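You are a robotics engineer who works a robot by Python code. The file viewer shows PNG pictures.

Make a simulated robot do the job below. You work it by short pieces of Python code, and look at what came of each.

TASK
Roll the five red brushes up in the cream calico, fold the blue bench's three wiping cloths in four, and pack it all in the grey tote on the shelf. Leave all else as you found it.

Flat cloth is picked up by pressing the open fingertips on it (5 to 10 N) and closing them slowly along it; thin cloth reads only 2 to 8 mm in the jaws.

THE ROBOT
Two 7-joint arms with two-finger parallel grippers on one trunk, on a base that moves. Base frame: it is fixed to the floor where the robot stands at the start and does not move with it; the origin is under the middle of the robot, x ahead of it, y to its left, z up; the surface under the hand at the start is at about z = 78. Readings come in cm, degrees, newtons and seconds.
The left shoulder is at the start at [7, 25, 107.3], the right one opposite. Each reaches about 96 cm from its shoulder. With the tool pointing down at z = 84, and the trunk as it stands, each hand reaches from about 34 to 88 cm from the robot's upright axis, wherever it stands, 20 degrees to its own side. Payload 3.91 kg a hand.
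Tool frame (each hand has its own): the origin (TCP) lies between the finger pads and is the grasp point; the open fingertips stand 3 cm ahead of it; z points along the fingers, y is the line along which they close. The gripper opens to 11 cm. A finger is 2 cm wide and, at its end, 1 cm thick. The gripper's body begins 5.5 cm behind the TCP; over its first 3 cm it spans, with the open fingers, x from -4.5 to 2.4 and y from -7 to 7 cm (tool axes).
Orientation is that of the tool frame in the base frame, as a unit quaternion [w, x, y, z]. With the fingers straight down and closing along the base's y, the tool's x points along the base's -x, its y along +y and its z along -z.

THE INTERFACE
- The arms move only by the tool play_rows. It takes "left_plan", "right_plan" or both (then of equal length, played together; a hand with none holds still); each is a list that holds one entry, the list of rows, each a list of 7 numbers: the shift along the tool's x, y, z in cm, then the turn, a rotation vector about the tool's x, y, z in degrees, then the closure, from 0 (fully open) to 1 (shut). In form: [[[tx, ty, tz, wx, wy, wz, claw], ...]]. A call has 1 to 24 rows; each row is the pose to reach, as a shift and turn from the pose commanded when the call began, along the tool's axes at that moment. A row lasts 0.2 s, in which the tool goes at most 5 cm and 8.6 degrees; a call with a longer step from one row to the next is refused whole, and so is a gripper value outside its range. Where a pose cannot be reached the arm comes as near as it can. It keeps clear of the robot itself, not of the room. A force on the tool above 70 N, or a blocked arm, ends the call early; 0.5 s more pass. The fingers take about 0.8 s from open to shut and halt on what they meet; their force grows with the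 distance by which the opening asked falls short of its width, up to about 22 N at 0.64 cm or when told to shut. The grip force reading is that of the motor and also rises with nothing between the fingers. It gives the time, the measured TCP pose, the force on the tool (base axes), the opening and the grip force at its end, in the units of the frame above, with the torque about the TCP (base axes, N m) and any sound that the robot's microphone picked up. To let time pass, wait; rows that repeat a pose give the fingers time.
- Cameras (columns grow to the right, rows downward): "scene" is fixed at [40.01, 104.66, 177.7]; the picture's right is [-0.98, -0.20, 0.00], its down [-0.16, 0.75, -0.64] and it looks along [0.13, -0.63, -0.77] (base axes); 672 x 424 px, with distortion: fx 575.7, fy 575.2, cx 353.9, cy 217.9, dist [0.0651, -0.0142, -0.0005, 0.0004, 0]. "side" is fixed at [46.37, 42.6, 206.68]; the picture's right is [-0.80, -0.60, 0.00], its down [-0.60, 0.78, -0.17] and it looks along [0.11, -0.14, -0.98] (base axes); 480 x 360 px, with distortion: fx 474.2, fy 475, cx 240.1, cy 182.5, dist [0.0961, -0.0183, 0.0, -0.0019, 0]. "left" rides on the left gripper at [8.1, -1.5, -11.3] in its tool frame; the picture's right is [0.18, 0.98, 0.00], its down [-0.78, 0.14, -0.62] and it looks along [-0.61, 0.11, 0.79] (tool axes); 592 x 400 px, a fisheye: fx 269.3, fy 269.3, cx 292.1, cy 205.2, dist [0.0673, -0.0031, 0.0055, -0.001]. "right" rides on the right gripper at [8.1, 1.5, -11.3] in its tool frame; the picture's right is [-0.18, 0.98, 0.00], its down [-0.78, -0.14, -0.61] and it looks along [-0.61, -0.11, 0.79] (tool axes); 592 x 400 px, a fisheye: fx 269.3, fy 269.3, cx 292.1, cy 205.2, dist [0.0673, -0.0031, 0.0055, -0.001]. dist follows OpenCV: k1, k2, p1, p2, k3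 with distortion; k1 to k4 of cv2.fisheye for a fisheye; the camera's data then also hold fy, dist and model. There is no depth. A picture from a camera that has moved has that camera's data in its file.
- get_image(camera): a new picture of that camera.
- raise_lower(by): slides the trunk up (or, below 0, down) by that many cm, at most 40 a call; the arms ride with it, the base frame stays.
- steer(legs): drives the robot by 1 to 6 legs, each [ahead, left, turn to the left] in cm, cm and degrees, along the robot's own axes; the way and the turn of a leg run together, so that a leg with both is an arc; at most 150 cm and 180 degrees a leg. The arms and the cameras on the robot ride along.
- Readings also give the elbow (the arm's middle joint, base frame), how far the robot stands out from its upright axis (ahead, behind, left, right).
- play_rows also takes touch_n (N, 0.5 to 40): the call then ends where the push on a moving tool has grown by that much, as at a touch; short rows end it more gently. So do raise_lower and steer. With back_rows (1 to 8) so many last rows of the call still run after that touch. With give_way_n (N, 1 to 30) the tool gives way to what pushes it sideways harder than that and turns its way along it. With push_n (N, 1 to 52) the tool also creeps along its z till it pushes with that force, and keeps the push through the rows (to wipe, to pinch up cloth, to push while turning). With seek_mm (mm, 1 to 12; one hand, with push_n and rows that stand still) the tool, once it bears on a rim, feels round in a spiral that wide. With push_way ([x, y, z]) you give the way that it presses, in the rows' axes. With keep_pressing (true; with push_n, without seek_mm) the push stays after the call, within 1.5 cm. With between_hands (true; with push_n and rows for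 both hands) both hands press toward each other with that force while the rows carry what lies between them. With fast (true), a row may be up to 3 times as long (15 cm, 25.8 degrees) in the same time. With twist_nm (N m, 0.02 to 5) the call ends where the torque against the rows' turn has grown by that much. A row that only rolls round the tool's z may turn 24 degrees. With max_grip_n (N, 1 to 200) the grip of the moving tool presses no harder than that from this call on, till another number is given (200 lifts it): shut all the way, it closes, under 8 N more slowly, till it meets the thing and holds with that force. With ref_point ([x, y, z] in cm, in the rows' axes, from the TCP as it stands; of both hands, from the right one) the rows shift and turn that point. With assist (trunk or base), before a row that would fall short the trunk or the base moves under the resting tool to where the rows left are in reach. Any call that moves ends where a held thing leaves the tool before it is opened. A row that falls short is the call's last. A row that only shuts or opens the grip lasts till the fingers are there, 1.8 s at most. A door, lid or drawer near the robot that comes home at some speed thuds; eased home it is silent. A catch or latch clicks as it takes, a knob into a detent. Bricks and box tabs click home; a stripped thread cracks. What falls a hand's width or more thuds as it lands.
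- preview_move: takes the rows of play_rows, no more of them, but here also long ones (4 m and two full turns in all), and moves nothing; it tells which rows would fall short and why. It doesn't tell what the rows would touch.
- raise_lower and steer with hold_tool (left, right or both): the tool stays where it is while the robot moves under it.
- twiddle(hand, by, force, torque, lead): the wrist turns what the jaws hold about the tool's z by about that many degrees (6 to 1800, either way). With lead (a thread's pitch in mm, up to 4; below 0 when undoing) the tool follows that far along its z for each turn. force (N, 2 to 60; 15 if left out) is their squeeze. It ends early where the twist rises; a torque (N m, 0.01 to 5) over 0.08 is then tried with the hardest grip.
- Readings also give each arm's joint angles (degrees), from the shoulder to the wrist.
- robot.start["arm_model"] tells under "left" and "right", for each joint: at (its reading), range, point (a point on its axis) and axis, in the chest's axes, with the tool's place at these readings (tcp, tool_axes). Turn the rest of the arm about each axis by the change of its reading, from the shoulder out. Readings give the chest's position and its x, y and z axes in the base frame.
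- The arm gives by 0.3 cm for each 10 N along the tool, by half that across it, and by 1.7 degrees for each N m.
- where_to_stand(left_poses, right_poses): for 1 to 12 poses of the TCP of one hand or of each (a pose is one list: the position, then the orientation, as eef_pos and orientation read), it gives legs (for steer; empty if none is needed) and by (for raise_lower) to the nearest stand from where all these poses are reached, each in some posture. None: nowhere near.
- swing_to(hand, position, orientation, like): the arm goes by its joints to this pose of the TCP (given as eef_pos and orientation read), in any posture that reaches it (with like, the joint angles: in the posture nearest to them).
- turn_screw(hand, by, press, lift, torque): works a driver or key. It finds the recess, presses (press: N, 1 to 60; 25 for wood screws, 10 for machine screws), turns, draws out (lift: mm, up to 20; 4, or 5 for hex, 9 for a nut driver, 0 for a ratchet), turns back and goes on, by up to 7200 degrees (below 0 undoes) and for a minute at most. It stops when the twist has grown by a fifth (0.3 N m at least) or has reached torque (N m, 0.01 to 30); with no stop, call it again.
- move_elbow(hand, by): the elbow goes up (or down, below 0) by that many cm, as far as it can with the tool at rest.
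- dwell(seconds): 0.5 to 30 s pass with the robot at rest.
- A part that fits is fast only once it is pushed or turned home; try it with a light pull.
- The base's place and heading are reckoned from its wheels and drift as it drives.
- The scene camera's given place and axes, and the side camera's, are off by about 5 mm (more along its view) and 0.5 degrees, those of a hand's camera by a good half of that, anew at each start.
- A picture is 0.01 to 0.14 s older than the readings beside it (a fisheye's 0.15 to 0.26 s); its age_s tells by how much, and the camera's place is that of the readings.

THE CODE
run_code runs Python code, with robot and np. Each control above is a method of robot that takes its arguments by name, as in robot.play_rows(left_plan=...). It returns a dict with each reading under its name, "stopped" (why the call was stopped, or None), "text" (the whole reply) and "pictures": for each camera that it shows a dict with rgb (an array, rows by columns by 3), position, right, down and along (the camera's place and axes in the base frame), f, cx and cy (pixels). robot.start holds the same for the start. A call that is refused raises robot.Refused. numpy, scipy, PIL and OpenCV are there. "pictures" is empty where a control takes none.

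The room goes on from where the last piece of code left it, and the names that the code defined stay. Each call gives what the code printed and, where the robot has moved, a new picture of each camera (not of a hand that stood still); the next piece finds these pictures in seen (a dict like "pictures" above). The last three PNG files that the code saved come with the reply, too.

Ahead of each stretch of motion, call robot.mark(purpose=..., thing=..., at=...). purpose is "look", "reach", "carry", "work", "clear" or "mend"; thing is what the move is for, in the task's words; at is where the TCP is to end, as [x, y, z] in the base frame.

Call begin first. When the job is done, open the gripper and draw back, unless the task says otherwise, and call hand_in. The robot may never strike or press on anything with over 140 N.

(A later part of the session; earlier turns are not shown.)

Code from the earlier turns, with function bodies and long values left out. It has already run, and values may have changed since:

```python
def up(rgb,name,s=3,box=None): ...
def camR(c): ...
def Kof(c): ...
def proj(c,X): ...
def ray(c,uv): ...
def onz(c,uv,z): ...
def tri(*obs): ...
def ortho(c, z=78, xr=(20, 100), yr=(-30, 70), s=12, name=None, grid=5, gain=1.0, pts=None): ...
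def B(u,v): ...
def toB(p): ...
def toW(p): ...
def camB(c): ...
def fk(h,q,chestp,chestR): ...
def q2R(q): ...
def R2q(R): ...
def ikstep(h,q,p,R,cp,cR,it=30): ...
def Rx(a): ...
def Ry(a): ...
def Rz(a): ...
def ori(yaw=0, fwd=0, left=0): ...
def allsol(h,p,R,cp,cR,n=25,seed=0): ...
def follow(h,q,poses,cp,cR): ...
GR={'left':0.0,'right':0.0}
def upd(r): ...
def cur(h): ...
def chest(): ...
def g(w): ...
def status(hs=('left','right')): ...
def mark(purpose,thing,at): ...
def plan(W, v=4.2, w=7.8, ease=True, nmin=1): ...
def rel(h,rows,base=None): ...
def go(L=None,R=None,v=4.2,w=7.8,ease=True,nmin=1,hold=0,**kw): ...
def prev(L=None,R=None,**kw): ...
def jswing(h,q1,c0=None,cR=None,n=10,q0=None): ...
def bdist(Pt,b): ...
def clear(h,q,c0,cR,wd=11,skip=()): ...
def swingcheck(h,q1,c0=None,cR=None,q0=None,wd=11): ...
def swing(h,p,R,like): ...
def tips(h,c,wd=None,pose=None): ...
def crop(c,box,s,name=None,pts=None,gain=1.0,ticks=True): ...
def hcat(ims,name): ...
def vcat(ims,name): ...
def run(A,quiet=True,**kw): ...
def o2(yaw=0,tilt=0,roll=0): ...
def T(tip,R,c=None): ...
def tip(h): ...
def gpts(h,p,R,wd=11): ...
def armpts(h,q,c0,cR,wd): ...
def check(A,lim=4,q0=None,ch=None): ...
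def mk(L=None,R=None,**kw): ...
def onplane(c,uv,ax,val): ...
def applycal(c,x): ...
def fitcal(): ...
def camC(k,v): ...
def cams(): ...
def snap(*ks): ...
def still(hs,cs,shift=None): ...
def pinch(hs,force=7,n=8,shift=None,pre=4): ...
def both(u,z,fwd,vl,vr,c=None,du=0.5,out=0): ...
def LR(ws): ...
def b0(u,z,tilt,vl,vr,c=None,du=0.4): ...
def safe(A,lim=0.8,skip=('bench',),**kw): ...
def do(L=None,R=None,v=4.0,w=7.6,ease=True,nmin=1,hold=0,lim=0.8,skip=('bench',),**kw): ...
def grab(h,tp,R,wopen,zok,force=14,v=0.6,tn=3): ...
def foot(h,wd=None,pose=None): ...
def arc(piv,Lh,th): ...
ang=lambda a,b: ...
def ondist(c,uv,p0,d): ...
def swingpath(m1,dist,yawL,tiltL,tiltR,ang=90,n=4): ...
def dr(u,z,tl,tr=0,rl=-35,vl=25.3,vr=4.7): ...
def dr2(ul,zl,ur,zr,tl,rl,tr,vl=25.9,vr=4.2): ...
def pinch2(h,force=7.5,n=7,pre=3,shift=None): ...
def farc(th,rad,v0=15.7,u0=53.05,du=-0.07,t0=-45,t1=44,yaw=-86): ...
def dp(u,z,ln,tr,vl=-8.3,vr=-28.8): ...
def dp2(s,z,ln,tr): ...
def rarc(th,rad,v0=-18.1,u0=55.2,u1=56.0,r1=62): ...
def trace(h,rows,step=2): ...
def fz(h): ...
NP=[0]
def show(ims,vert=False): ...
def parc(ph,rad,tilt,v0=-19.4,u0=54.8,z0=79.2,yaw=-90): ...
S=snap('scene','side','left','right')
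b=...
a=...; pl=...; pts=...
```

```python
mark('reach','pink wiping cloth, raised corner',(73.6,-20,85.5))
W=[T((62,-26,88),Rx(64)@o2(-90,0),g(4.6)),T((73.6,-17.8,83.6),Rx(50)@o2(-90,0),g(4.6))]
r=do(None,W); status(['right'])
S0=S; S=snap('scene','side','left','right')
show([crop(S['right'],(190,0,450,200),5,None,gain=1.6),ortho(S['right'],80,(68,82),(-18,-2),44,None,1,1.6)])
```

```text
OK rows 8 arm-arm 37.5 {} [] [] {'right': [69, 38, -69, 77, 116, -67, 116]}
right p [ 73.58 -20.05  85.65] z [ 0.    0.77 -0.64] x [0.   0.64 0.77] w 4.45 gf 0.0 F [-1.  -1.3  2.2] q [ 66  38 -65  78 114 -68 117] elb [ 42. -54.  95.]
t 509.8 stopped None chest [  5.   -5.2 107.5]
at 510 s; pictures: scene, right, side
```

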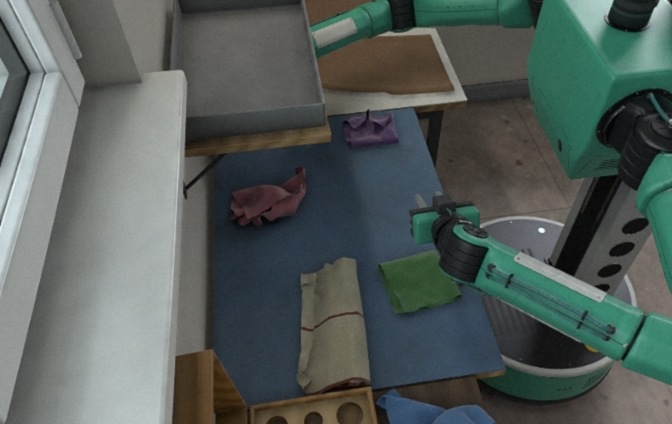

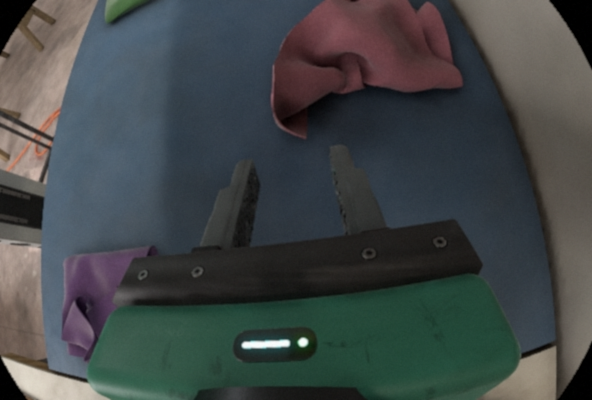

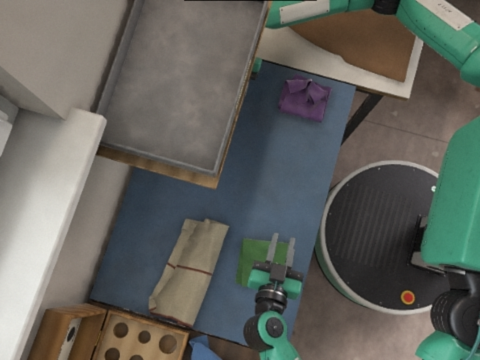

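View /workdir/runs/start0/p009.png

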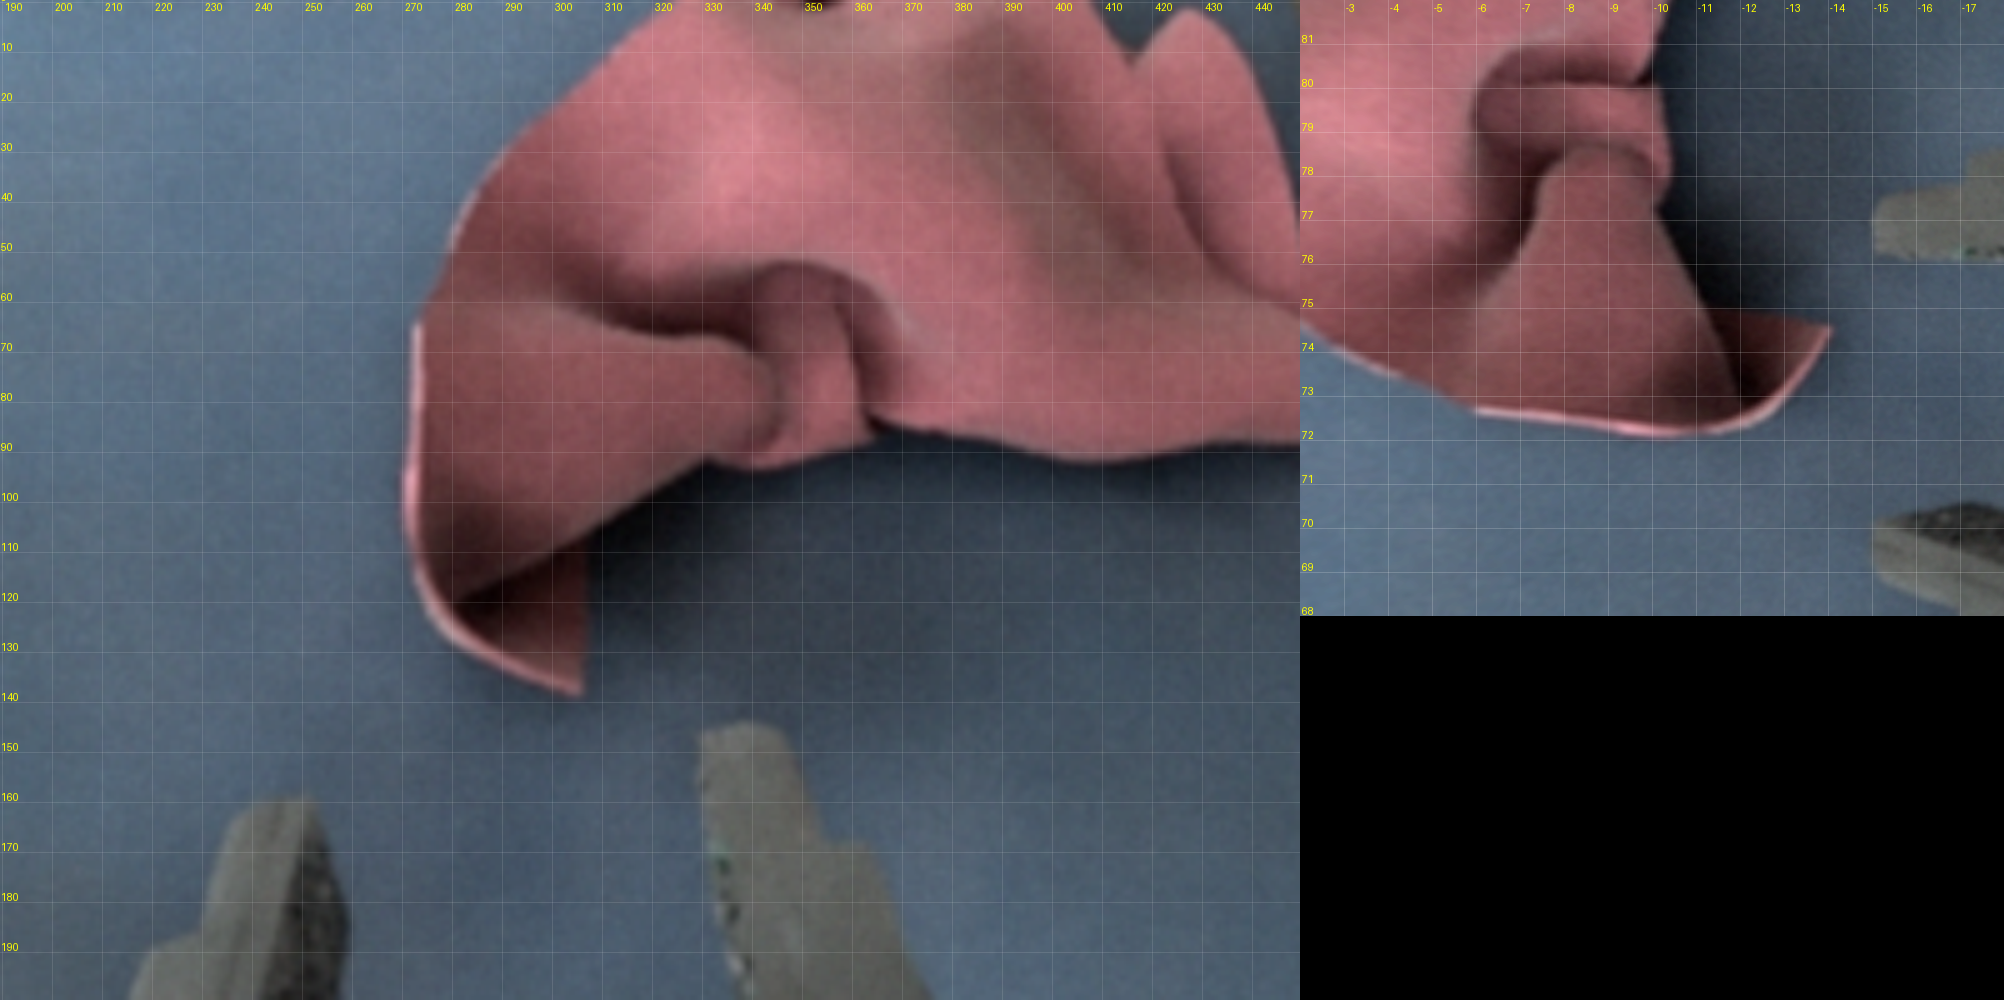

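```python
import time
def show(ims,vert=False):
    NP[0]+=1; n='p%03d.png'%NP[0]
    (vcat if vert else hcat)(ims,n); print(n)
mark('reach','pink wiping cloth, raised corner',(73.2,-14.8,81))
Rg=Rx(59)@o2(-86,0)
W=[T((73.3,-15.8,80.6),Rg,g(4.7)),T((73.1,-12.2,79.55),Rg,g(4.7))]
r=do(None,W,v=2.0); status(['right'])
S1=snap('right')
mark('work','grip pink wiping cloth corner',(73.2,-14.8,81))
r=run(still(['right'],{'right':[(GR['right']+(1-GR['right'])*k/5,0) for k in range(1,6)]+[(1.0,0)]})); status(['right'])
S=snap('scene','side','left','right')
show([crop(S1['right'],(200,60,400,250),4.5,None,gain=1.7),crop(S['right'],(200,60,400,250),4.5,None,gain=1.7)])
show([crop(S['scene'],(250,130,340,225),8,None,gain=2.0)])
```

```text
OK rows 5 arm-arm 34.9 {('right', 'bench'): (2.9, 4, 19)} [] [] {'right': [59, 33, -63, 75, 116, -62, 107]}
right p [ 73.11 -14.74  81.04] z [-0.    0.85 -0.52] x [-0.07  0.52  0.85] w 4.75 gf 0.0 F [-1.6 -1.7  2.3] q [ 59  33 -62  75 115 -62 108] elb [ 42. -51.  91.]
t 511.7 stopped None chest [  5.   -5.2 107.5]
right p [ 73.13 -14.84  81.1 ] z [-0.    0.86 -0.52] x [-0.07  0.52  0.85] w 0.21 gf 8.7 F [-1.  -1.1  2.2] q [ 60  34 -63  75 116 -62 107] elb [ 42. -51.  91.]
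t 518.7 stopped None chest [  5.   -5.2 107.5]
p010.png
p011.png
at 519 s; pictures: scene, right, side, p010.png, p011.png
```

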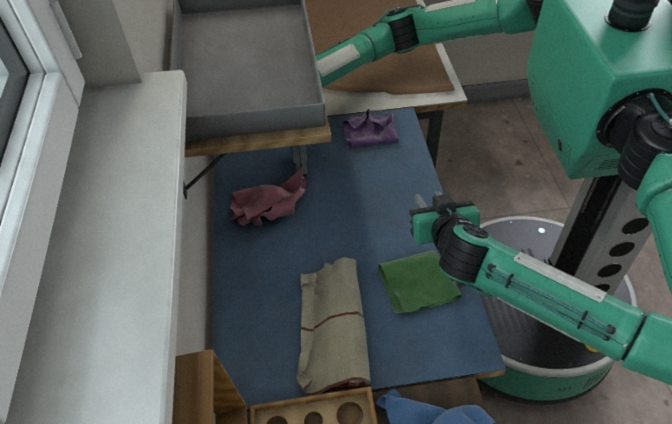

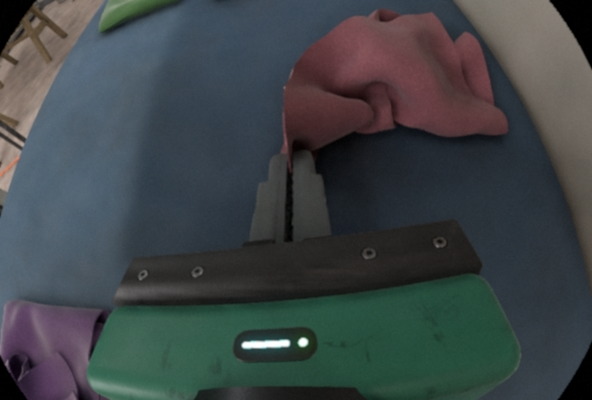

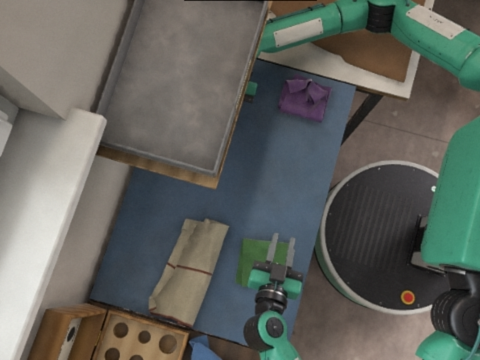

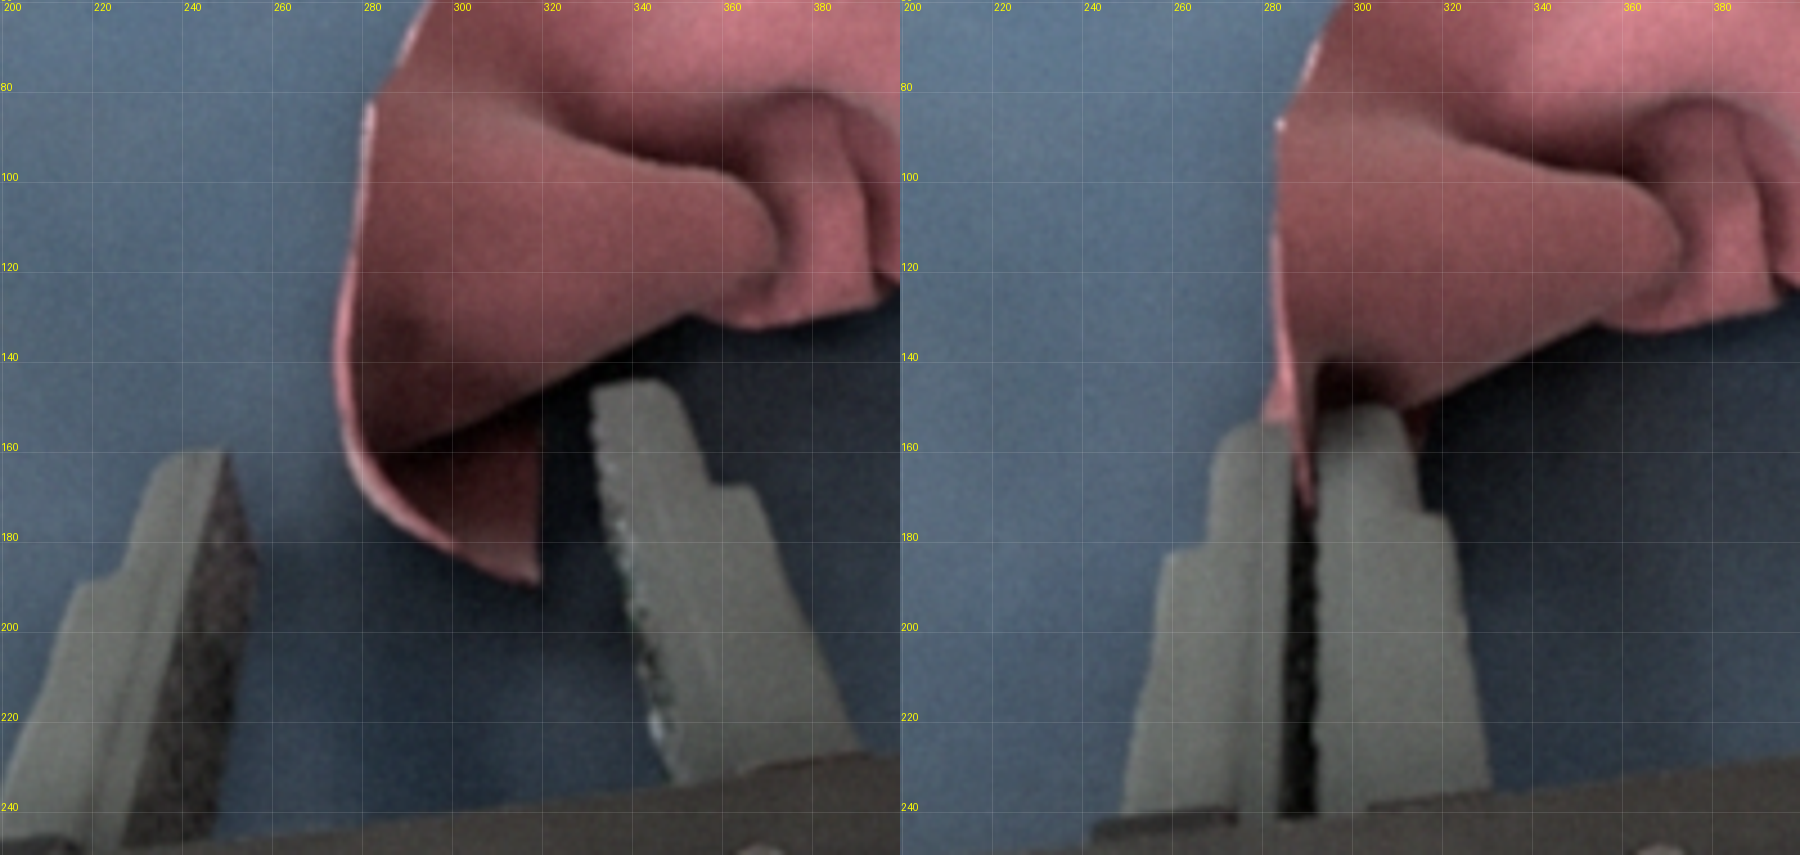

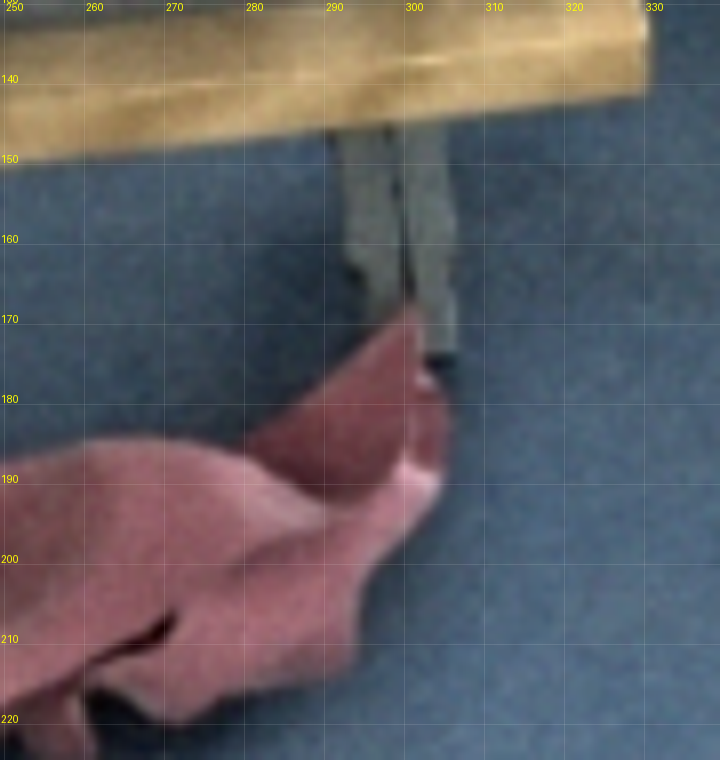

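```python
mark('work','open out pink wiping cloth: hang it by a corner',(52,-13,119))
W=[T((68,-12,86),Rx(58)@o2(-86,0),1.0),T((58,-11.5,92),Rx(52)@o2(-86,0),1.0),T((53.5,-11.5,104),Rx(42)@o2(-86,0),1.0),T((52,-11.5,116),Rx(32)@o2(-86,0),1.0)]
r=do(None,W,v=3.0,hold=3); status(['right'])
S=snap('scene','side','left','right')
show([crop(S['left'],(180,0,420,260),3.2,None,gain=1.5),crop(S['scene'],(310,0,450,170),5,None,gain=1.6),crop(S['side'],(250,60,350,170),6,None,gain=1.6)])
```

```text
OK rows 20 arm-arm 24.4 {} [] [] {'right': [104, 38, -64, 107, 120, -87, 164]}
right p [ 51.94 -12.93 118.53] z [-0.    0.53 -0.85] x [-0.07  0.85  0.53] w 0.21 gf 9.2 F [-0.5 -1.   1.2] q [102  38 -61 107 119 -89 166] elb [ 43. -54. 115.]
t 522.8 stopped None chest [  5.   -5.2 107.5]
p012.png
at 525 s; pictures: scene, right, side
```

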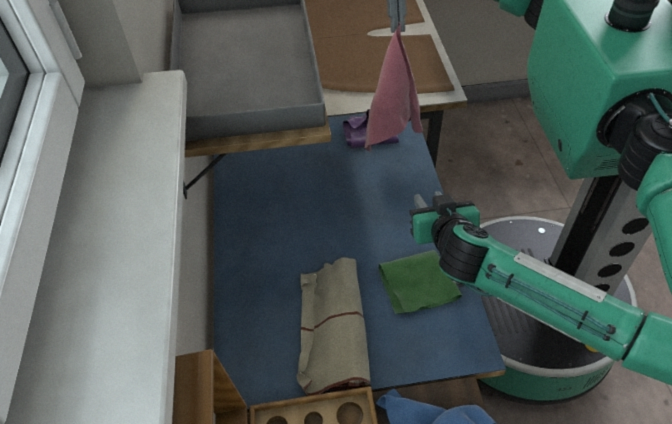

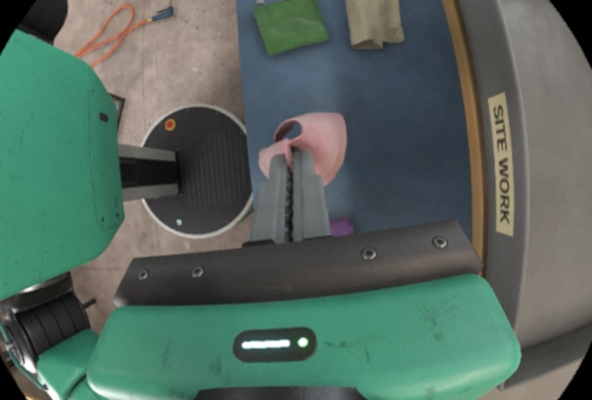

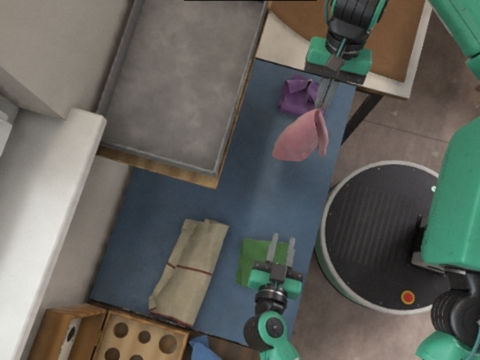

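View /workdir/runs/start0/p012.png

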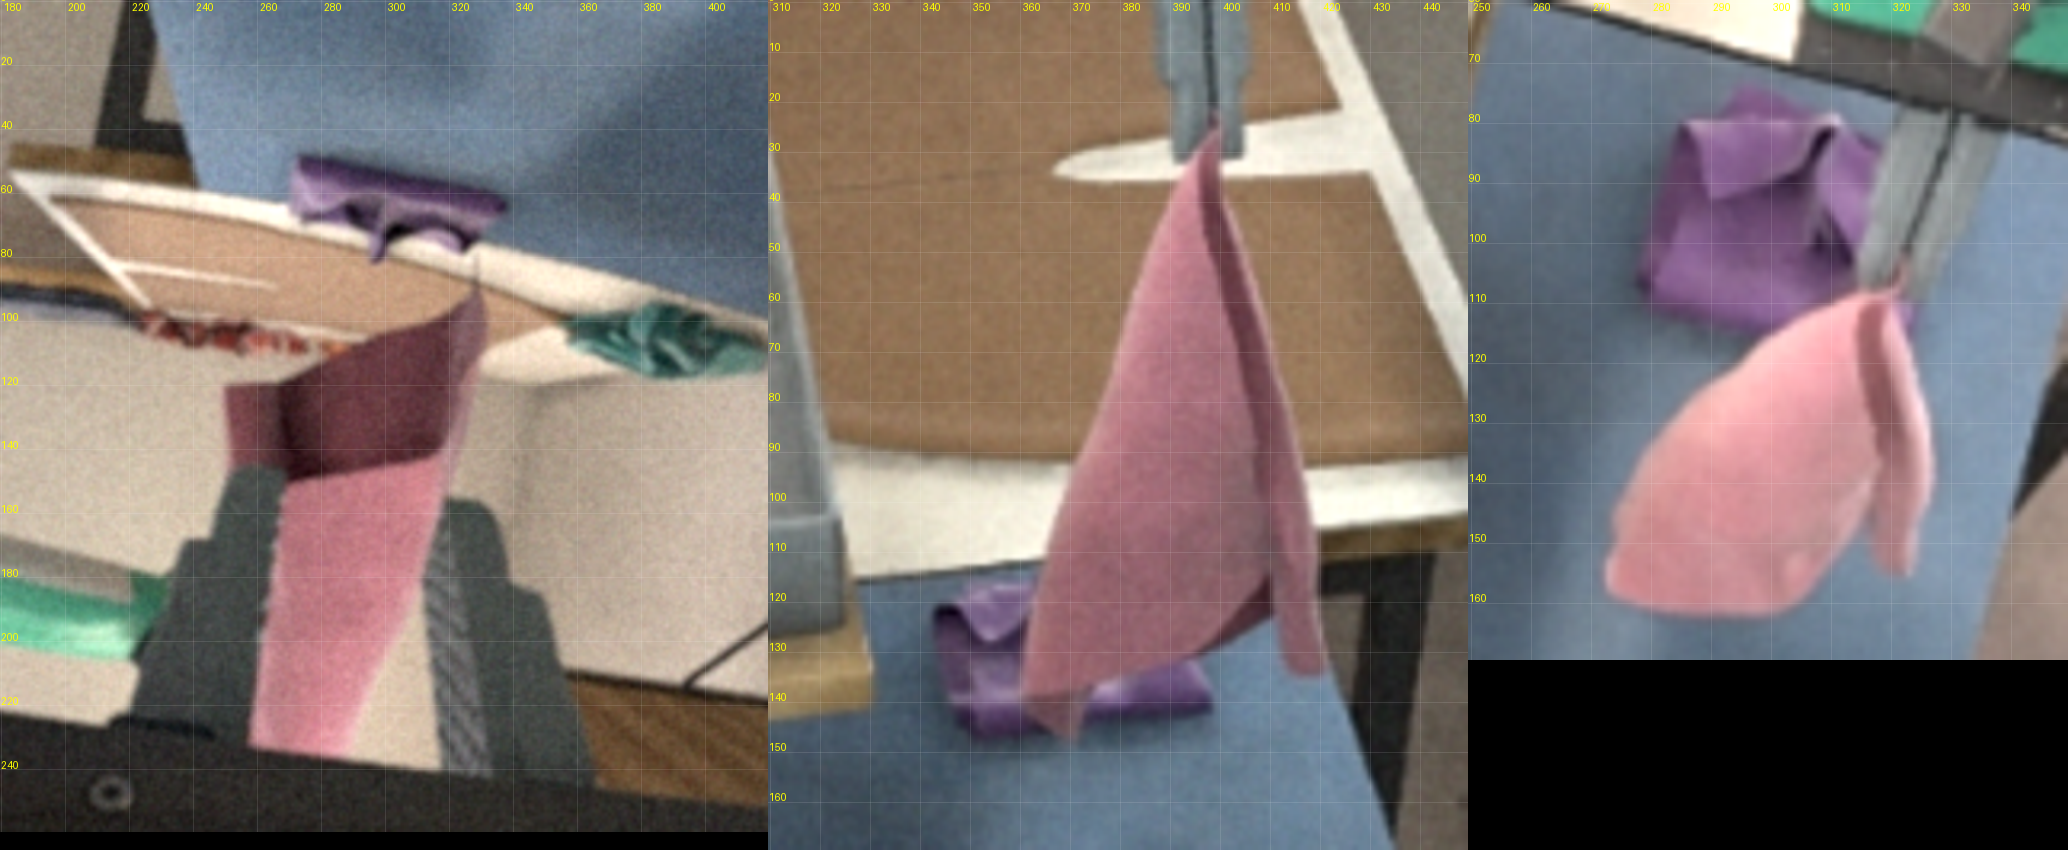

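```python
show([crop(S['right'],(240,95,370,205),8,None,gain=1.4),crop(S['left'],(200,0,400,400),2.2,None,gain=1.5)])
time.sleep(0.3)
```

```text
p013.png
at 525 s; pictures: p013.png
```

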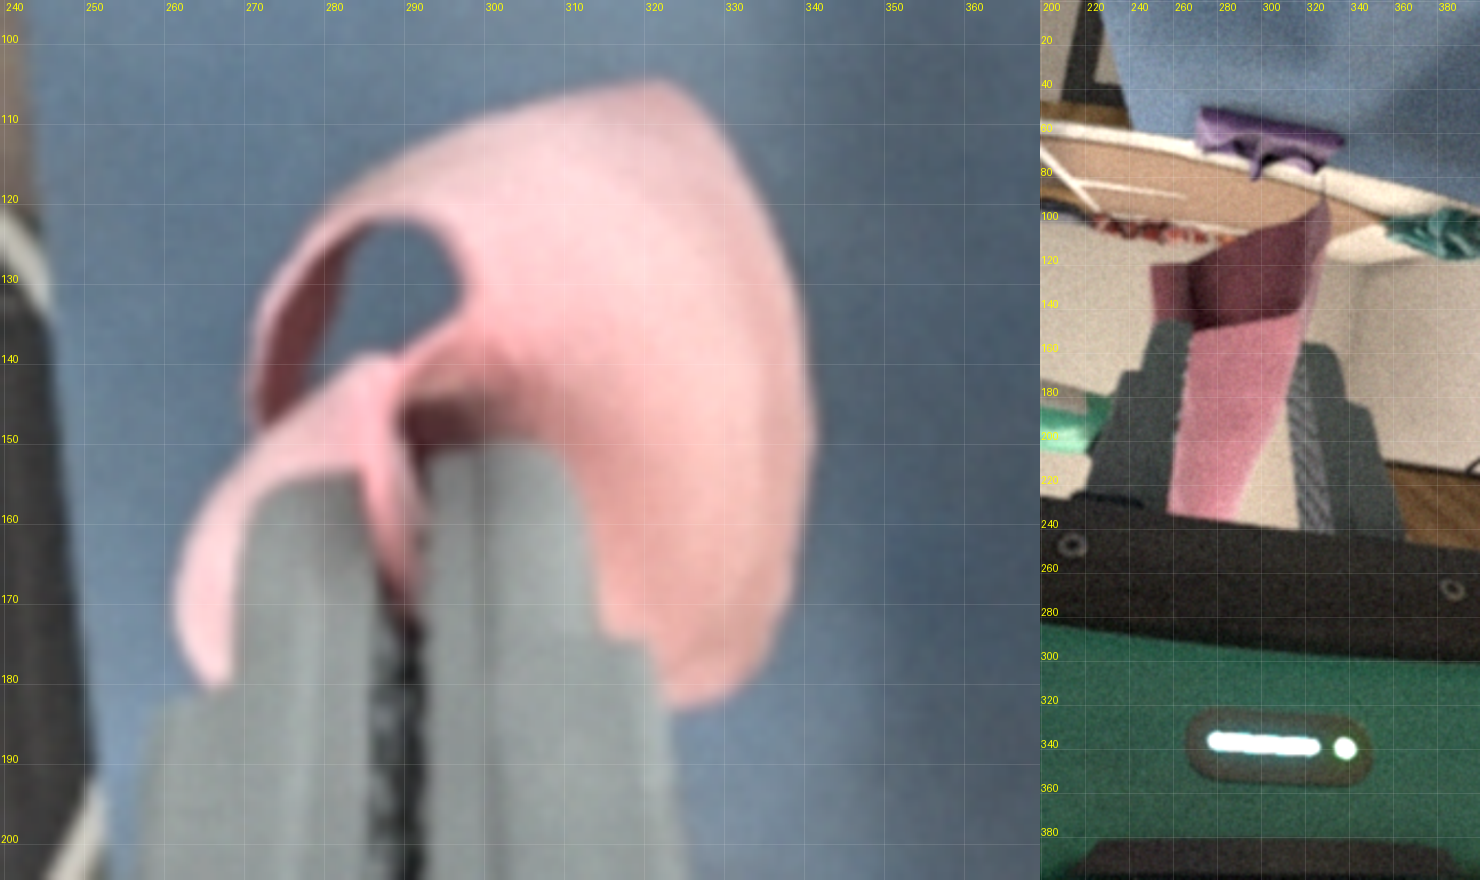

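```python
print('C1',tri((S['scene'],(410,113)),(S['left'],(268,150))), tri((S['right'],(271,145)),(S['left'],(268,150))))
print('C2',tri((S['scene'],(419,134)),(S['left'],(250,120)),(S['side'],(323,155))))
print('C2b',tri((S['scene'],(413,134)),(S['left'],(266,119))))
print('bot',tri((S['scene'],(371,148)),(S['left'],(329,82))))
print('lobe',tri((S['scene'],(361,139)),(S['left'],(331,100)),(S['side'],(272,156))))
print('front',tri((S['scene'],(394,131)),(S['left'],(312,143)),(S['side'],(302,161))))
pts=[onz(S['left'],(268,150),z) for z in (91,92,93,94)]
print(S['left']['position'],S['right']['position'])
X=np.array([tri((S['scene'],(419,134)),(S['left'],(250,120)),(S['side'],(323,155)))[0],tri((S['scene'],(410,113)),(S['left'],(268,150)))[0],tri((S['scene'],(371,148)),(S['left'],(329,82)))[0],tri((S['scene'],(394,131)),(S['left'],(312,143)),(S['side'],(302,161)))[0]])
print(proj(S['right'],X).round(0))
show([crop(S['right'],(240,95,370,205),6,None,gain=1.3,pts=proj(S['right'],X)),crop(S['scene'],(350,90,430,160),9,None,gain=1.7,pts=proj(S['scene'],X)),crop(S['left'],(235,70,345,180),6,None,gain=1.8,pts=proj(S['left'],X))])
time.sleep(0.3)
```

```text
C1 (array([ 48.66, -10.49,  96.42]), [0.3, 0.3]) (array([48.57, -7.22, 96.22]), [0.29, 0.29])
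C2 (array([46.22, -8.33, 92.3 ]), [0.31, 0.47, 0.17])
C2b (array([47.85, -8.73, 91.96]), [0.11, 0.11])
bot (array([ 56.6 , -13.71,  84.07]), [0.49, 0.49])
lobe (array([58.  , -7.41, 89.34]), [3.18, 2.19, 2.24])
front (array([52.71, -5.11, 95.14]), [1.15, 1.83, 1.66])
[47.88 30.21 94.49] [ 52.87 -11.98 132.39]
[[262. 157.]
 [276. 169.]
 [330. 184.]
 [302. 127.]]
p014.png
at 525 s; pictures: none, as the robot has not moved
```

View /workdir/runs/start0/p014.png

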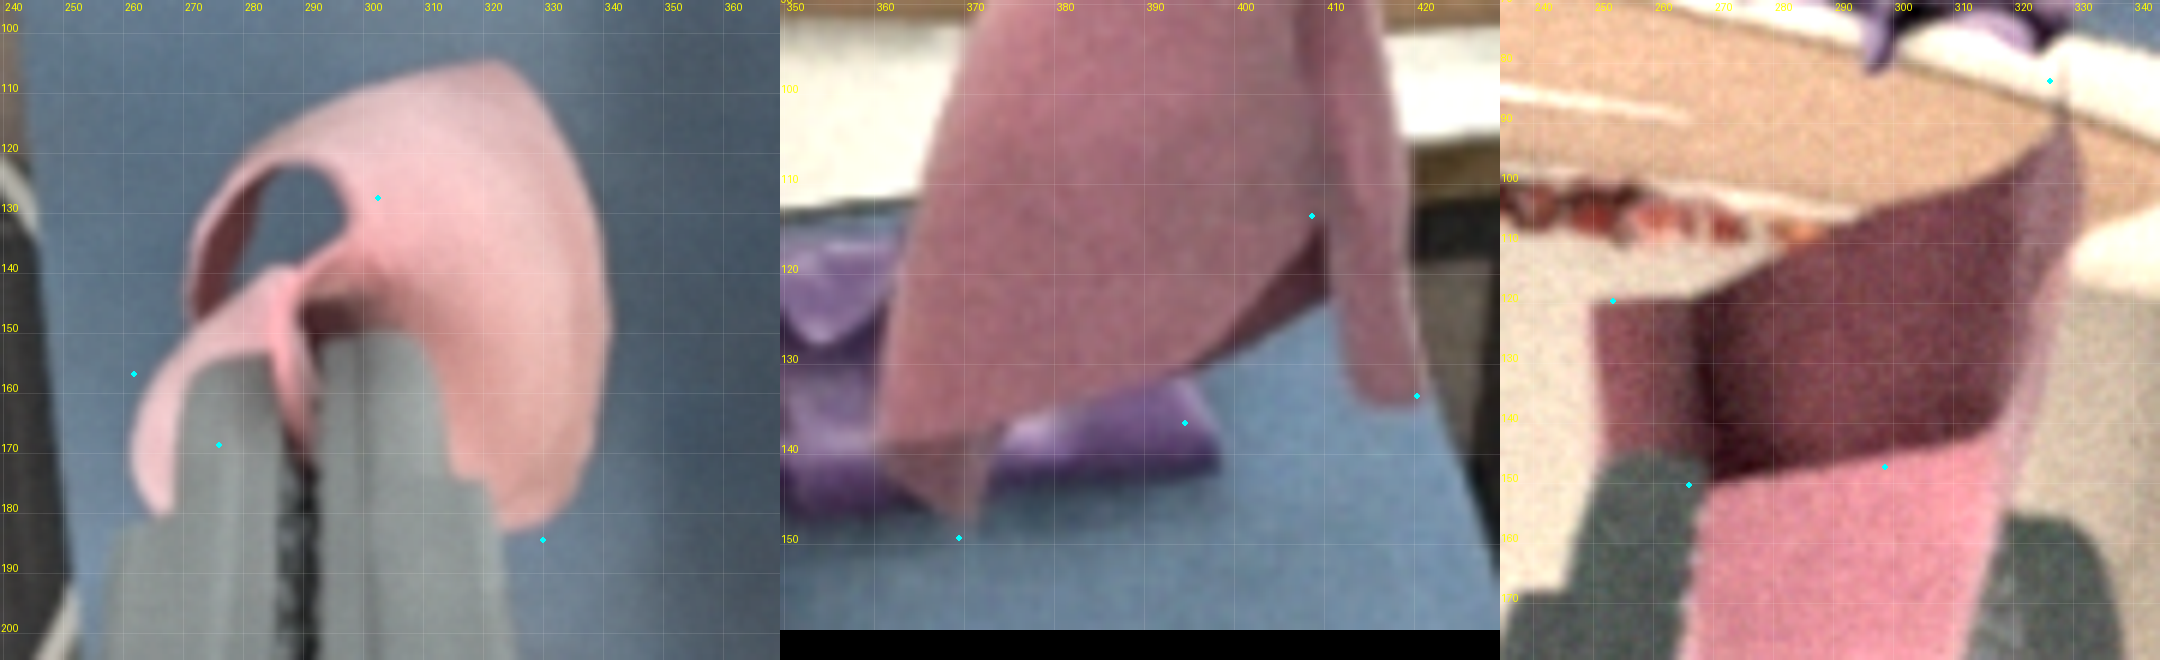

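```python
mark('work','open out pink wiping cloth: turn a corner to the left hand',(50,-14,118.6))
W=[T((51,-12,116),Rx(28)@o2(0,0),1.0),T((50,-12.5,116),Rx(32)@o2(92,0),1.0)]
r=do(None,W,v=3.0,w=7.8,hold=4); status(['right'])
S=snap('scene','side','left','right')
show([crop(S['left'],(200,50,380,240),4,None,gain=1.5),crop(S['scene'],(350,10,460,170),5,None,gain=1.6),crop(S['right'],(210,20,400,200),4,None,gain=1.4)])
time.sleep(0.3)
```

```text
OK rows 28 arm-arm 30.7 {} [] [] {'right': [85, 27, -36, 110, 109, -107, -3]}
right p [ 50.   -14.07 118.53] z [ 0.    0.53 -0.85] x [ 0.03 -0.85 -0.53] w 0.21 gf 8.2 F [-0.7 -0.6  1.3] q [  90   33  -44  111  113 -100   -5] elb [ 46. -51. 109.]
t 532.3 stopped None chest [  5.   -5.2 107.6]
p015.png
at 534 s; pictures: scene, right, side
```

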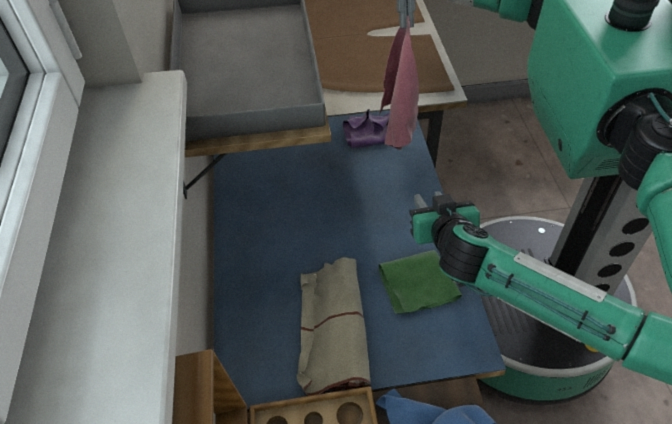

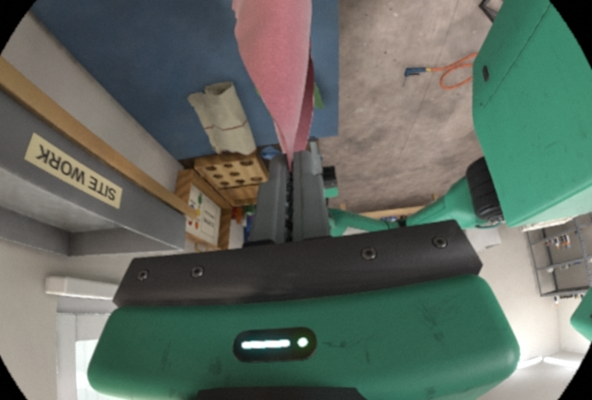

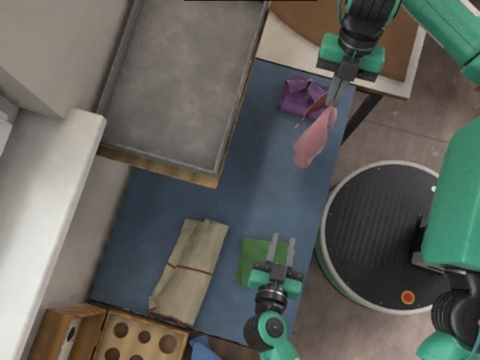

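View /workdir/runs/start0/p015.png

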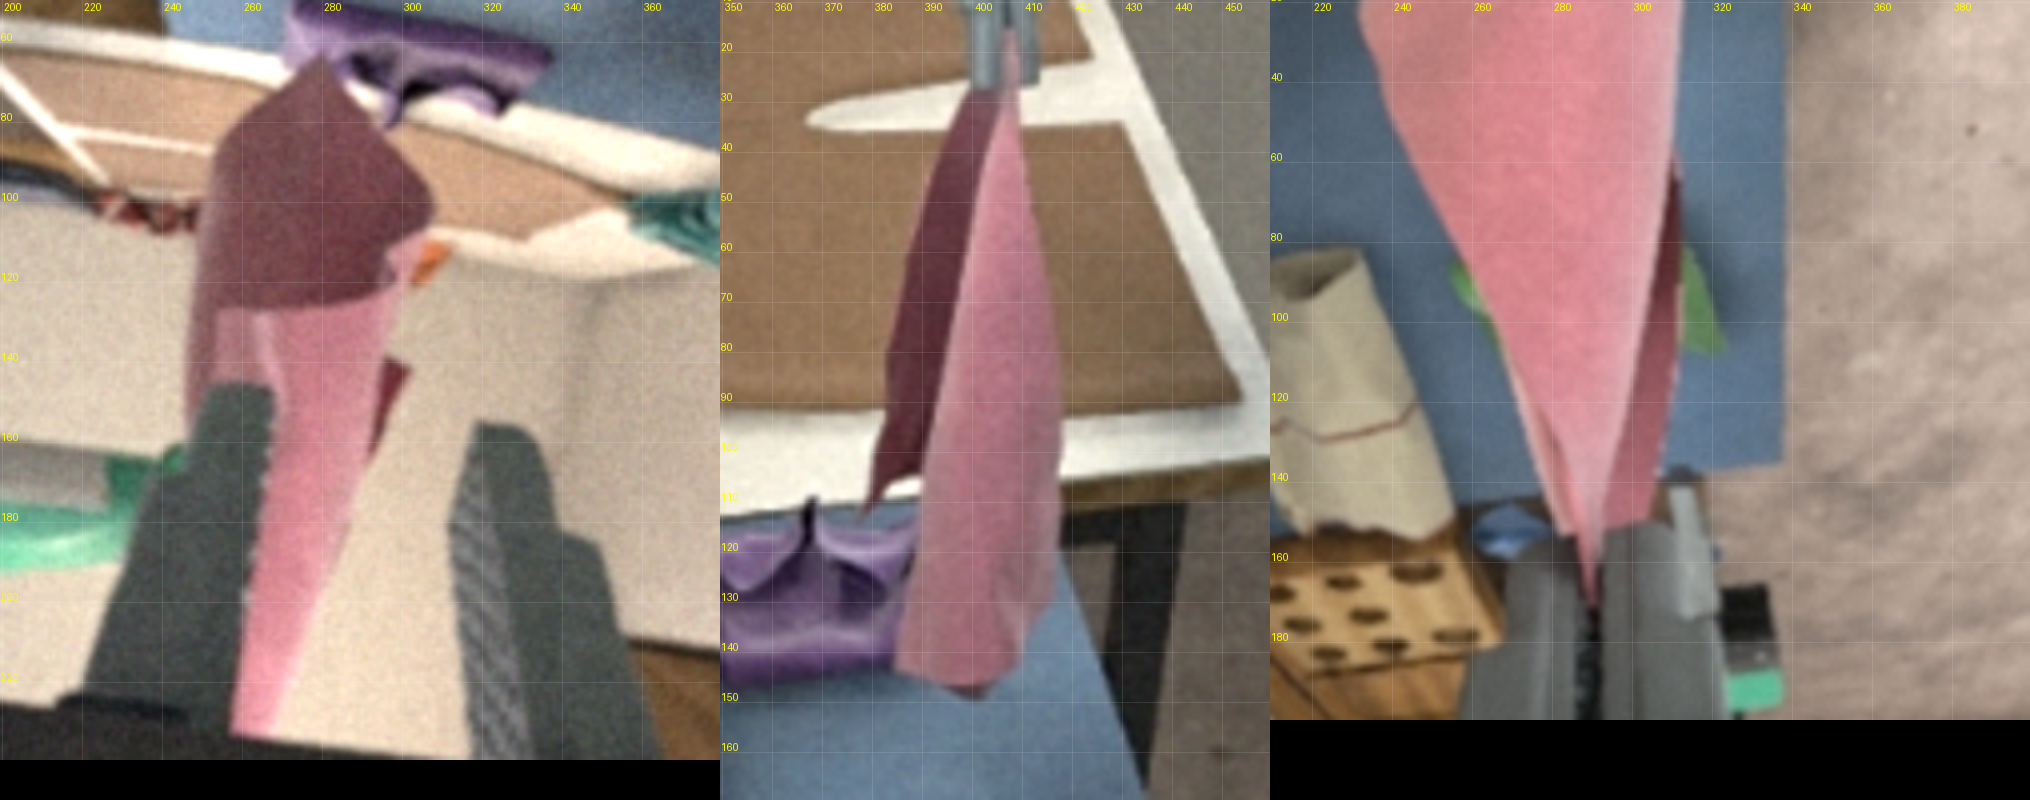

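```python
S=snap('scene','side','left','right')
show([crop(S['left'],(230,60,340,240),5,None,gain=1.7),crop(S['scene'],(365,15,435,160),6,None,gain=1.7),crop(S['side'],(280,85,350,175),9,None,gain=1.4)])
time.sleep(0.3)
```

```text
p016.png
at 536 s; pictures: p016.png
```

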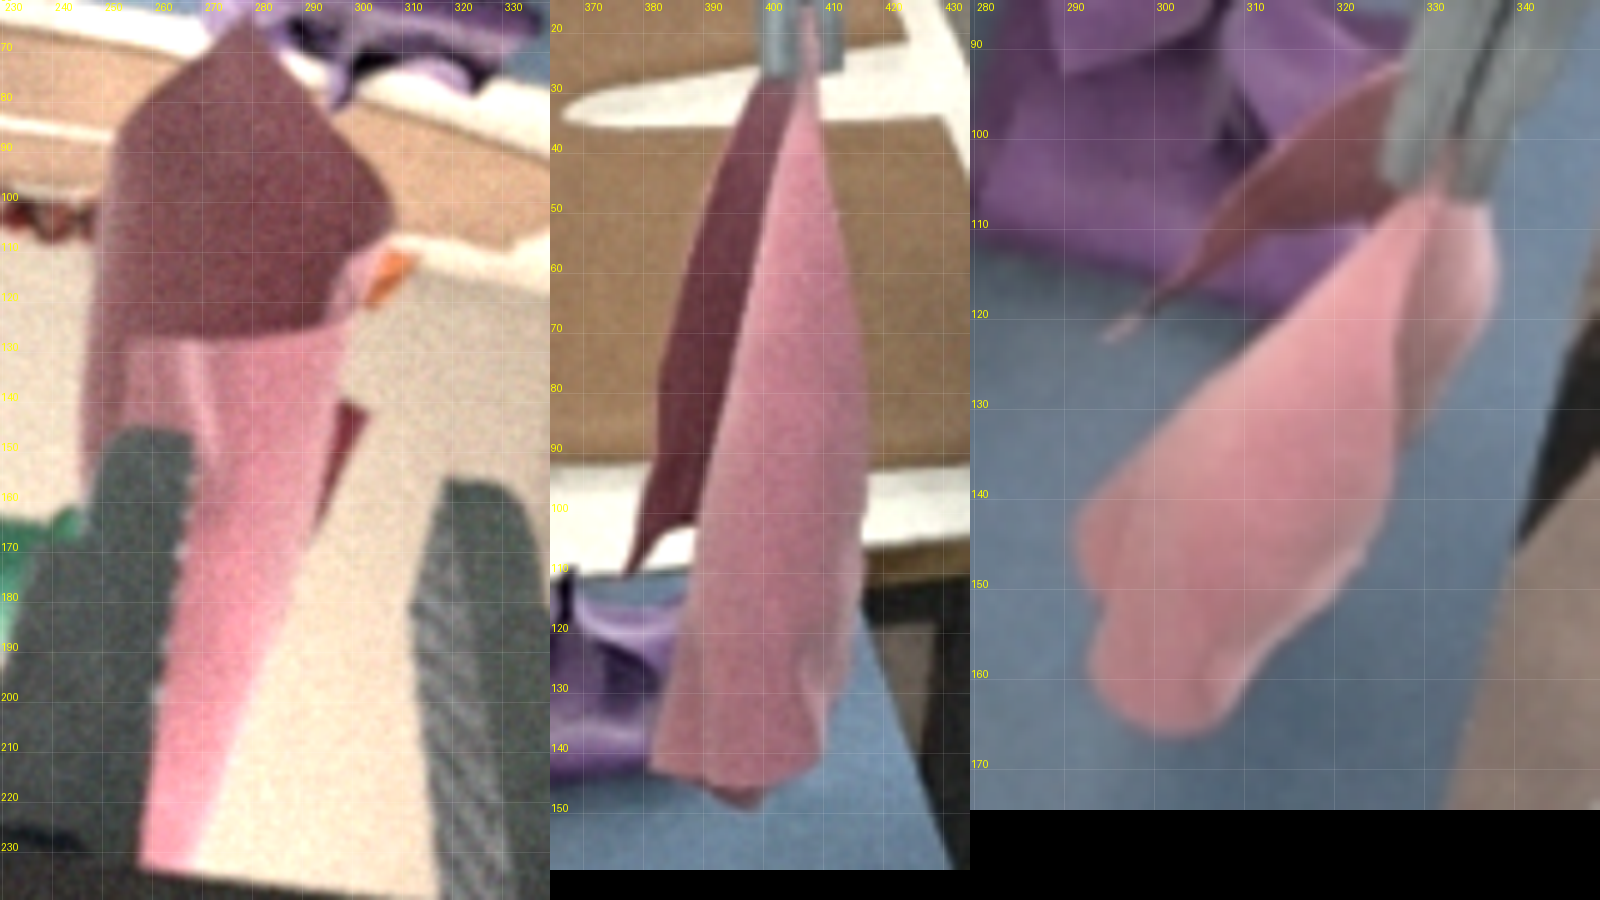

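```python
C=tri((S['scene'],(377,110)),(S['left'],(302.5,141.5)),(S['side'],(294,122))); print('corner',C)
print(tri((S['scene'],(377,110)),(S['left'],(302.5,141.5))),tri((S['side'],(294,122)),(S['left'],(302.5,141.5))))
print('hem',tri((S['scene'],(386,102)),(S['left'],(297,139.5))))
print('edge',tri((S['scene'],(382.5,80)),(S['side'],(307,107))))
print('C2?',tri((S['scene'],(410,128)),(S['left'],(254,127))),tri((S['side'],(308,163)),(S['left'],(254,127))))
print('front',tri((S['scene'],(390,144)),(S['left'],(297,122)),(S['side'],(293,160))))
print('lobe',tri((S['scene'],(381,142)),(S['left'],(307,104)),(S['side'],(291,143))))
show([crop(S['right'],(180,0,400,200),5,None,gain=1.4,pts=proj(S['right'],np.array([C[0]]))),ortho(S['side'],94,(42,62),(-22,0),36,None,1,1.3)]); print(proj(S['right'],np.array([C[0]])))
time.sleep(0.5)
```

```text
corner (array([ 54.98, -14.11,  94.51]), [0.57, 0.63, 0.8])
(array([ 54.66, -15.4 ,  94.21]), [0.07, 0.07]) (array([ 55.  , -13.84,  94.19]), [0.63, 0.63])
hem (array([ 53.1 , -17.19,  94.34]), [0.8, 0.8])
edge (array([ 53.88, -15.31, 102.21]), [0.14, 0.14])
C2? (array([47.31, -9.89, 93.02]), [0.95, 0.95]) (array([48.01, -5.05, 93.3 ]), [1.44, 1.44])
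front (array([52.83, -5.55, 92.03]), [0.76, 0.85, 0.57])
lobe (array([ 54.24, -10.35,  88.68]), [0.4, 0.65, 0.52])
p017.png
[[227.74 -10.89]]
at 536 s; pictures: p017.png
```

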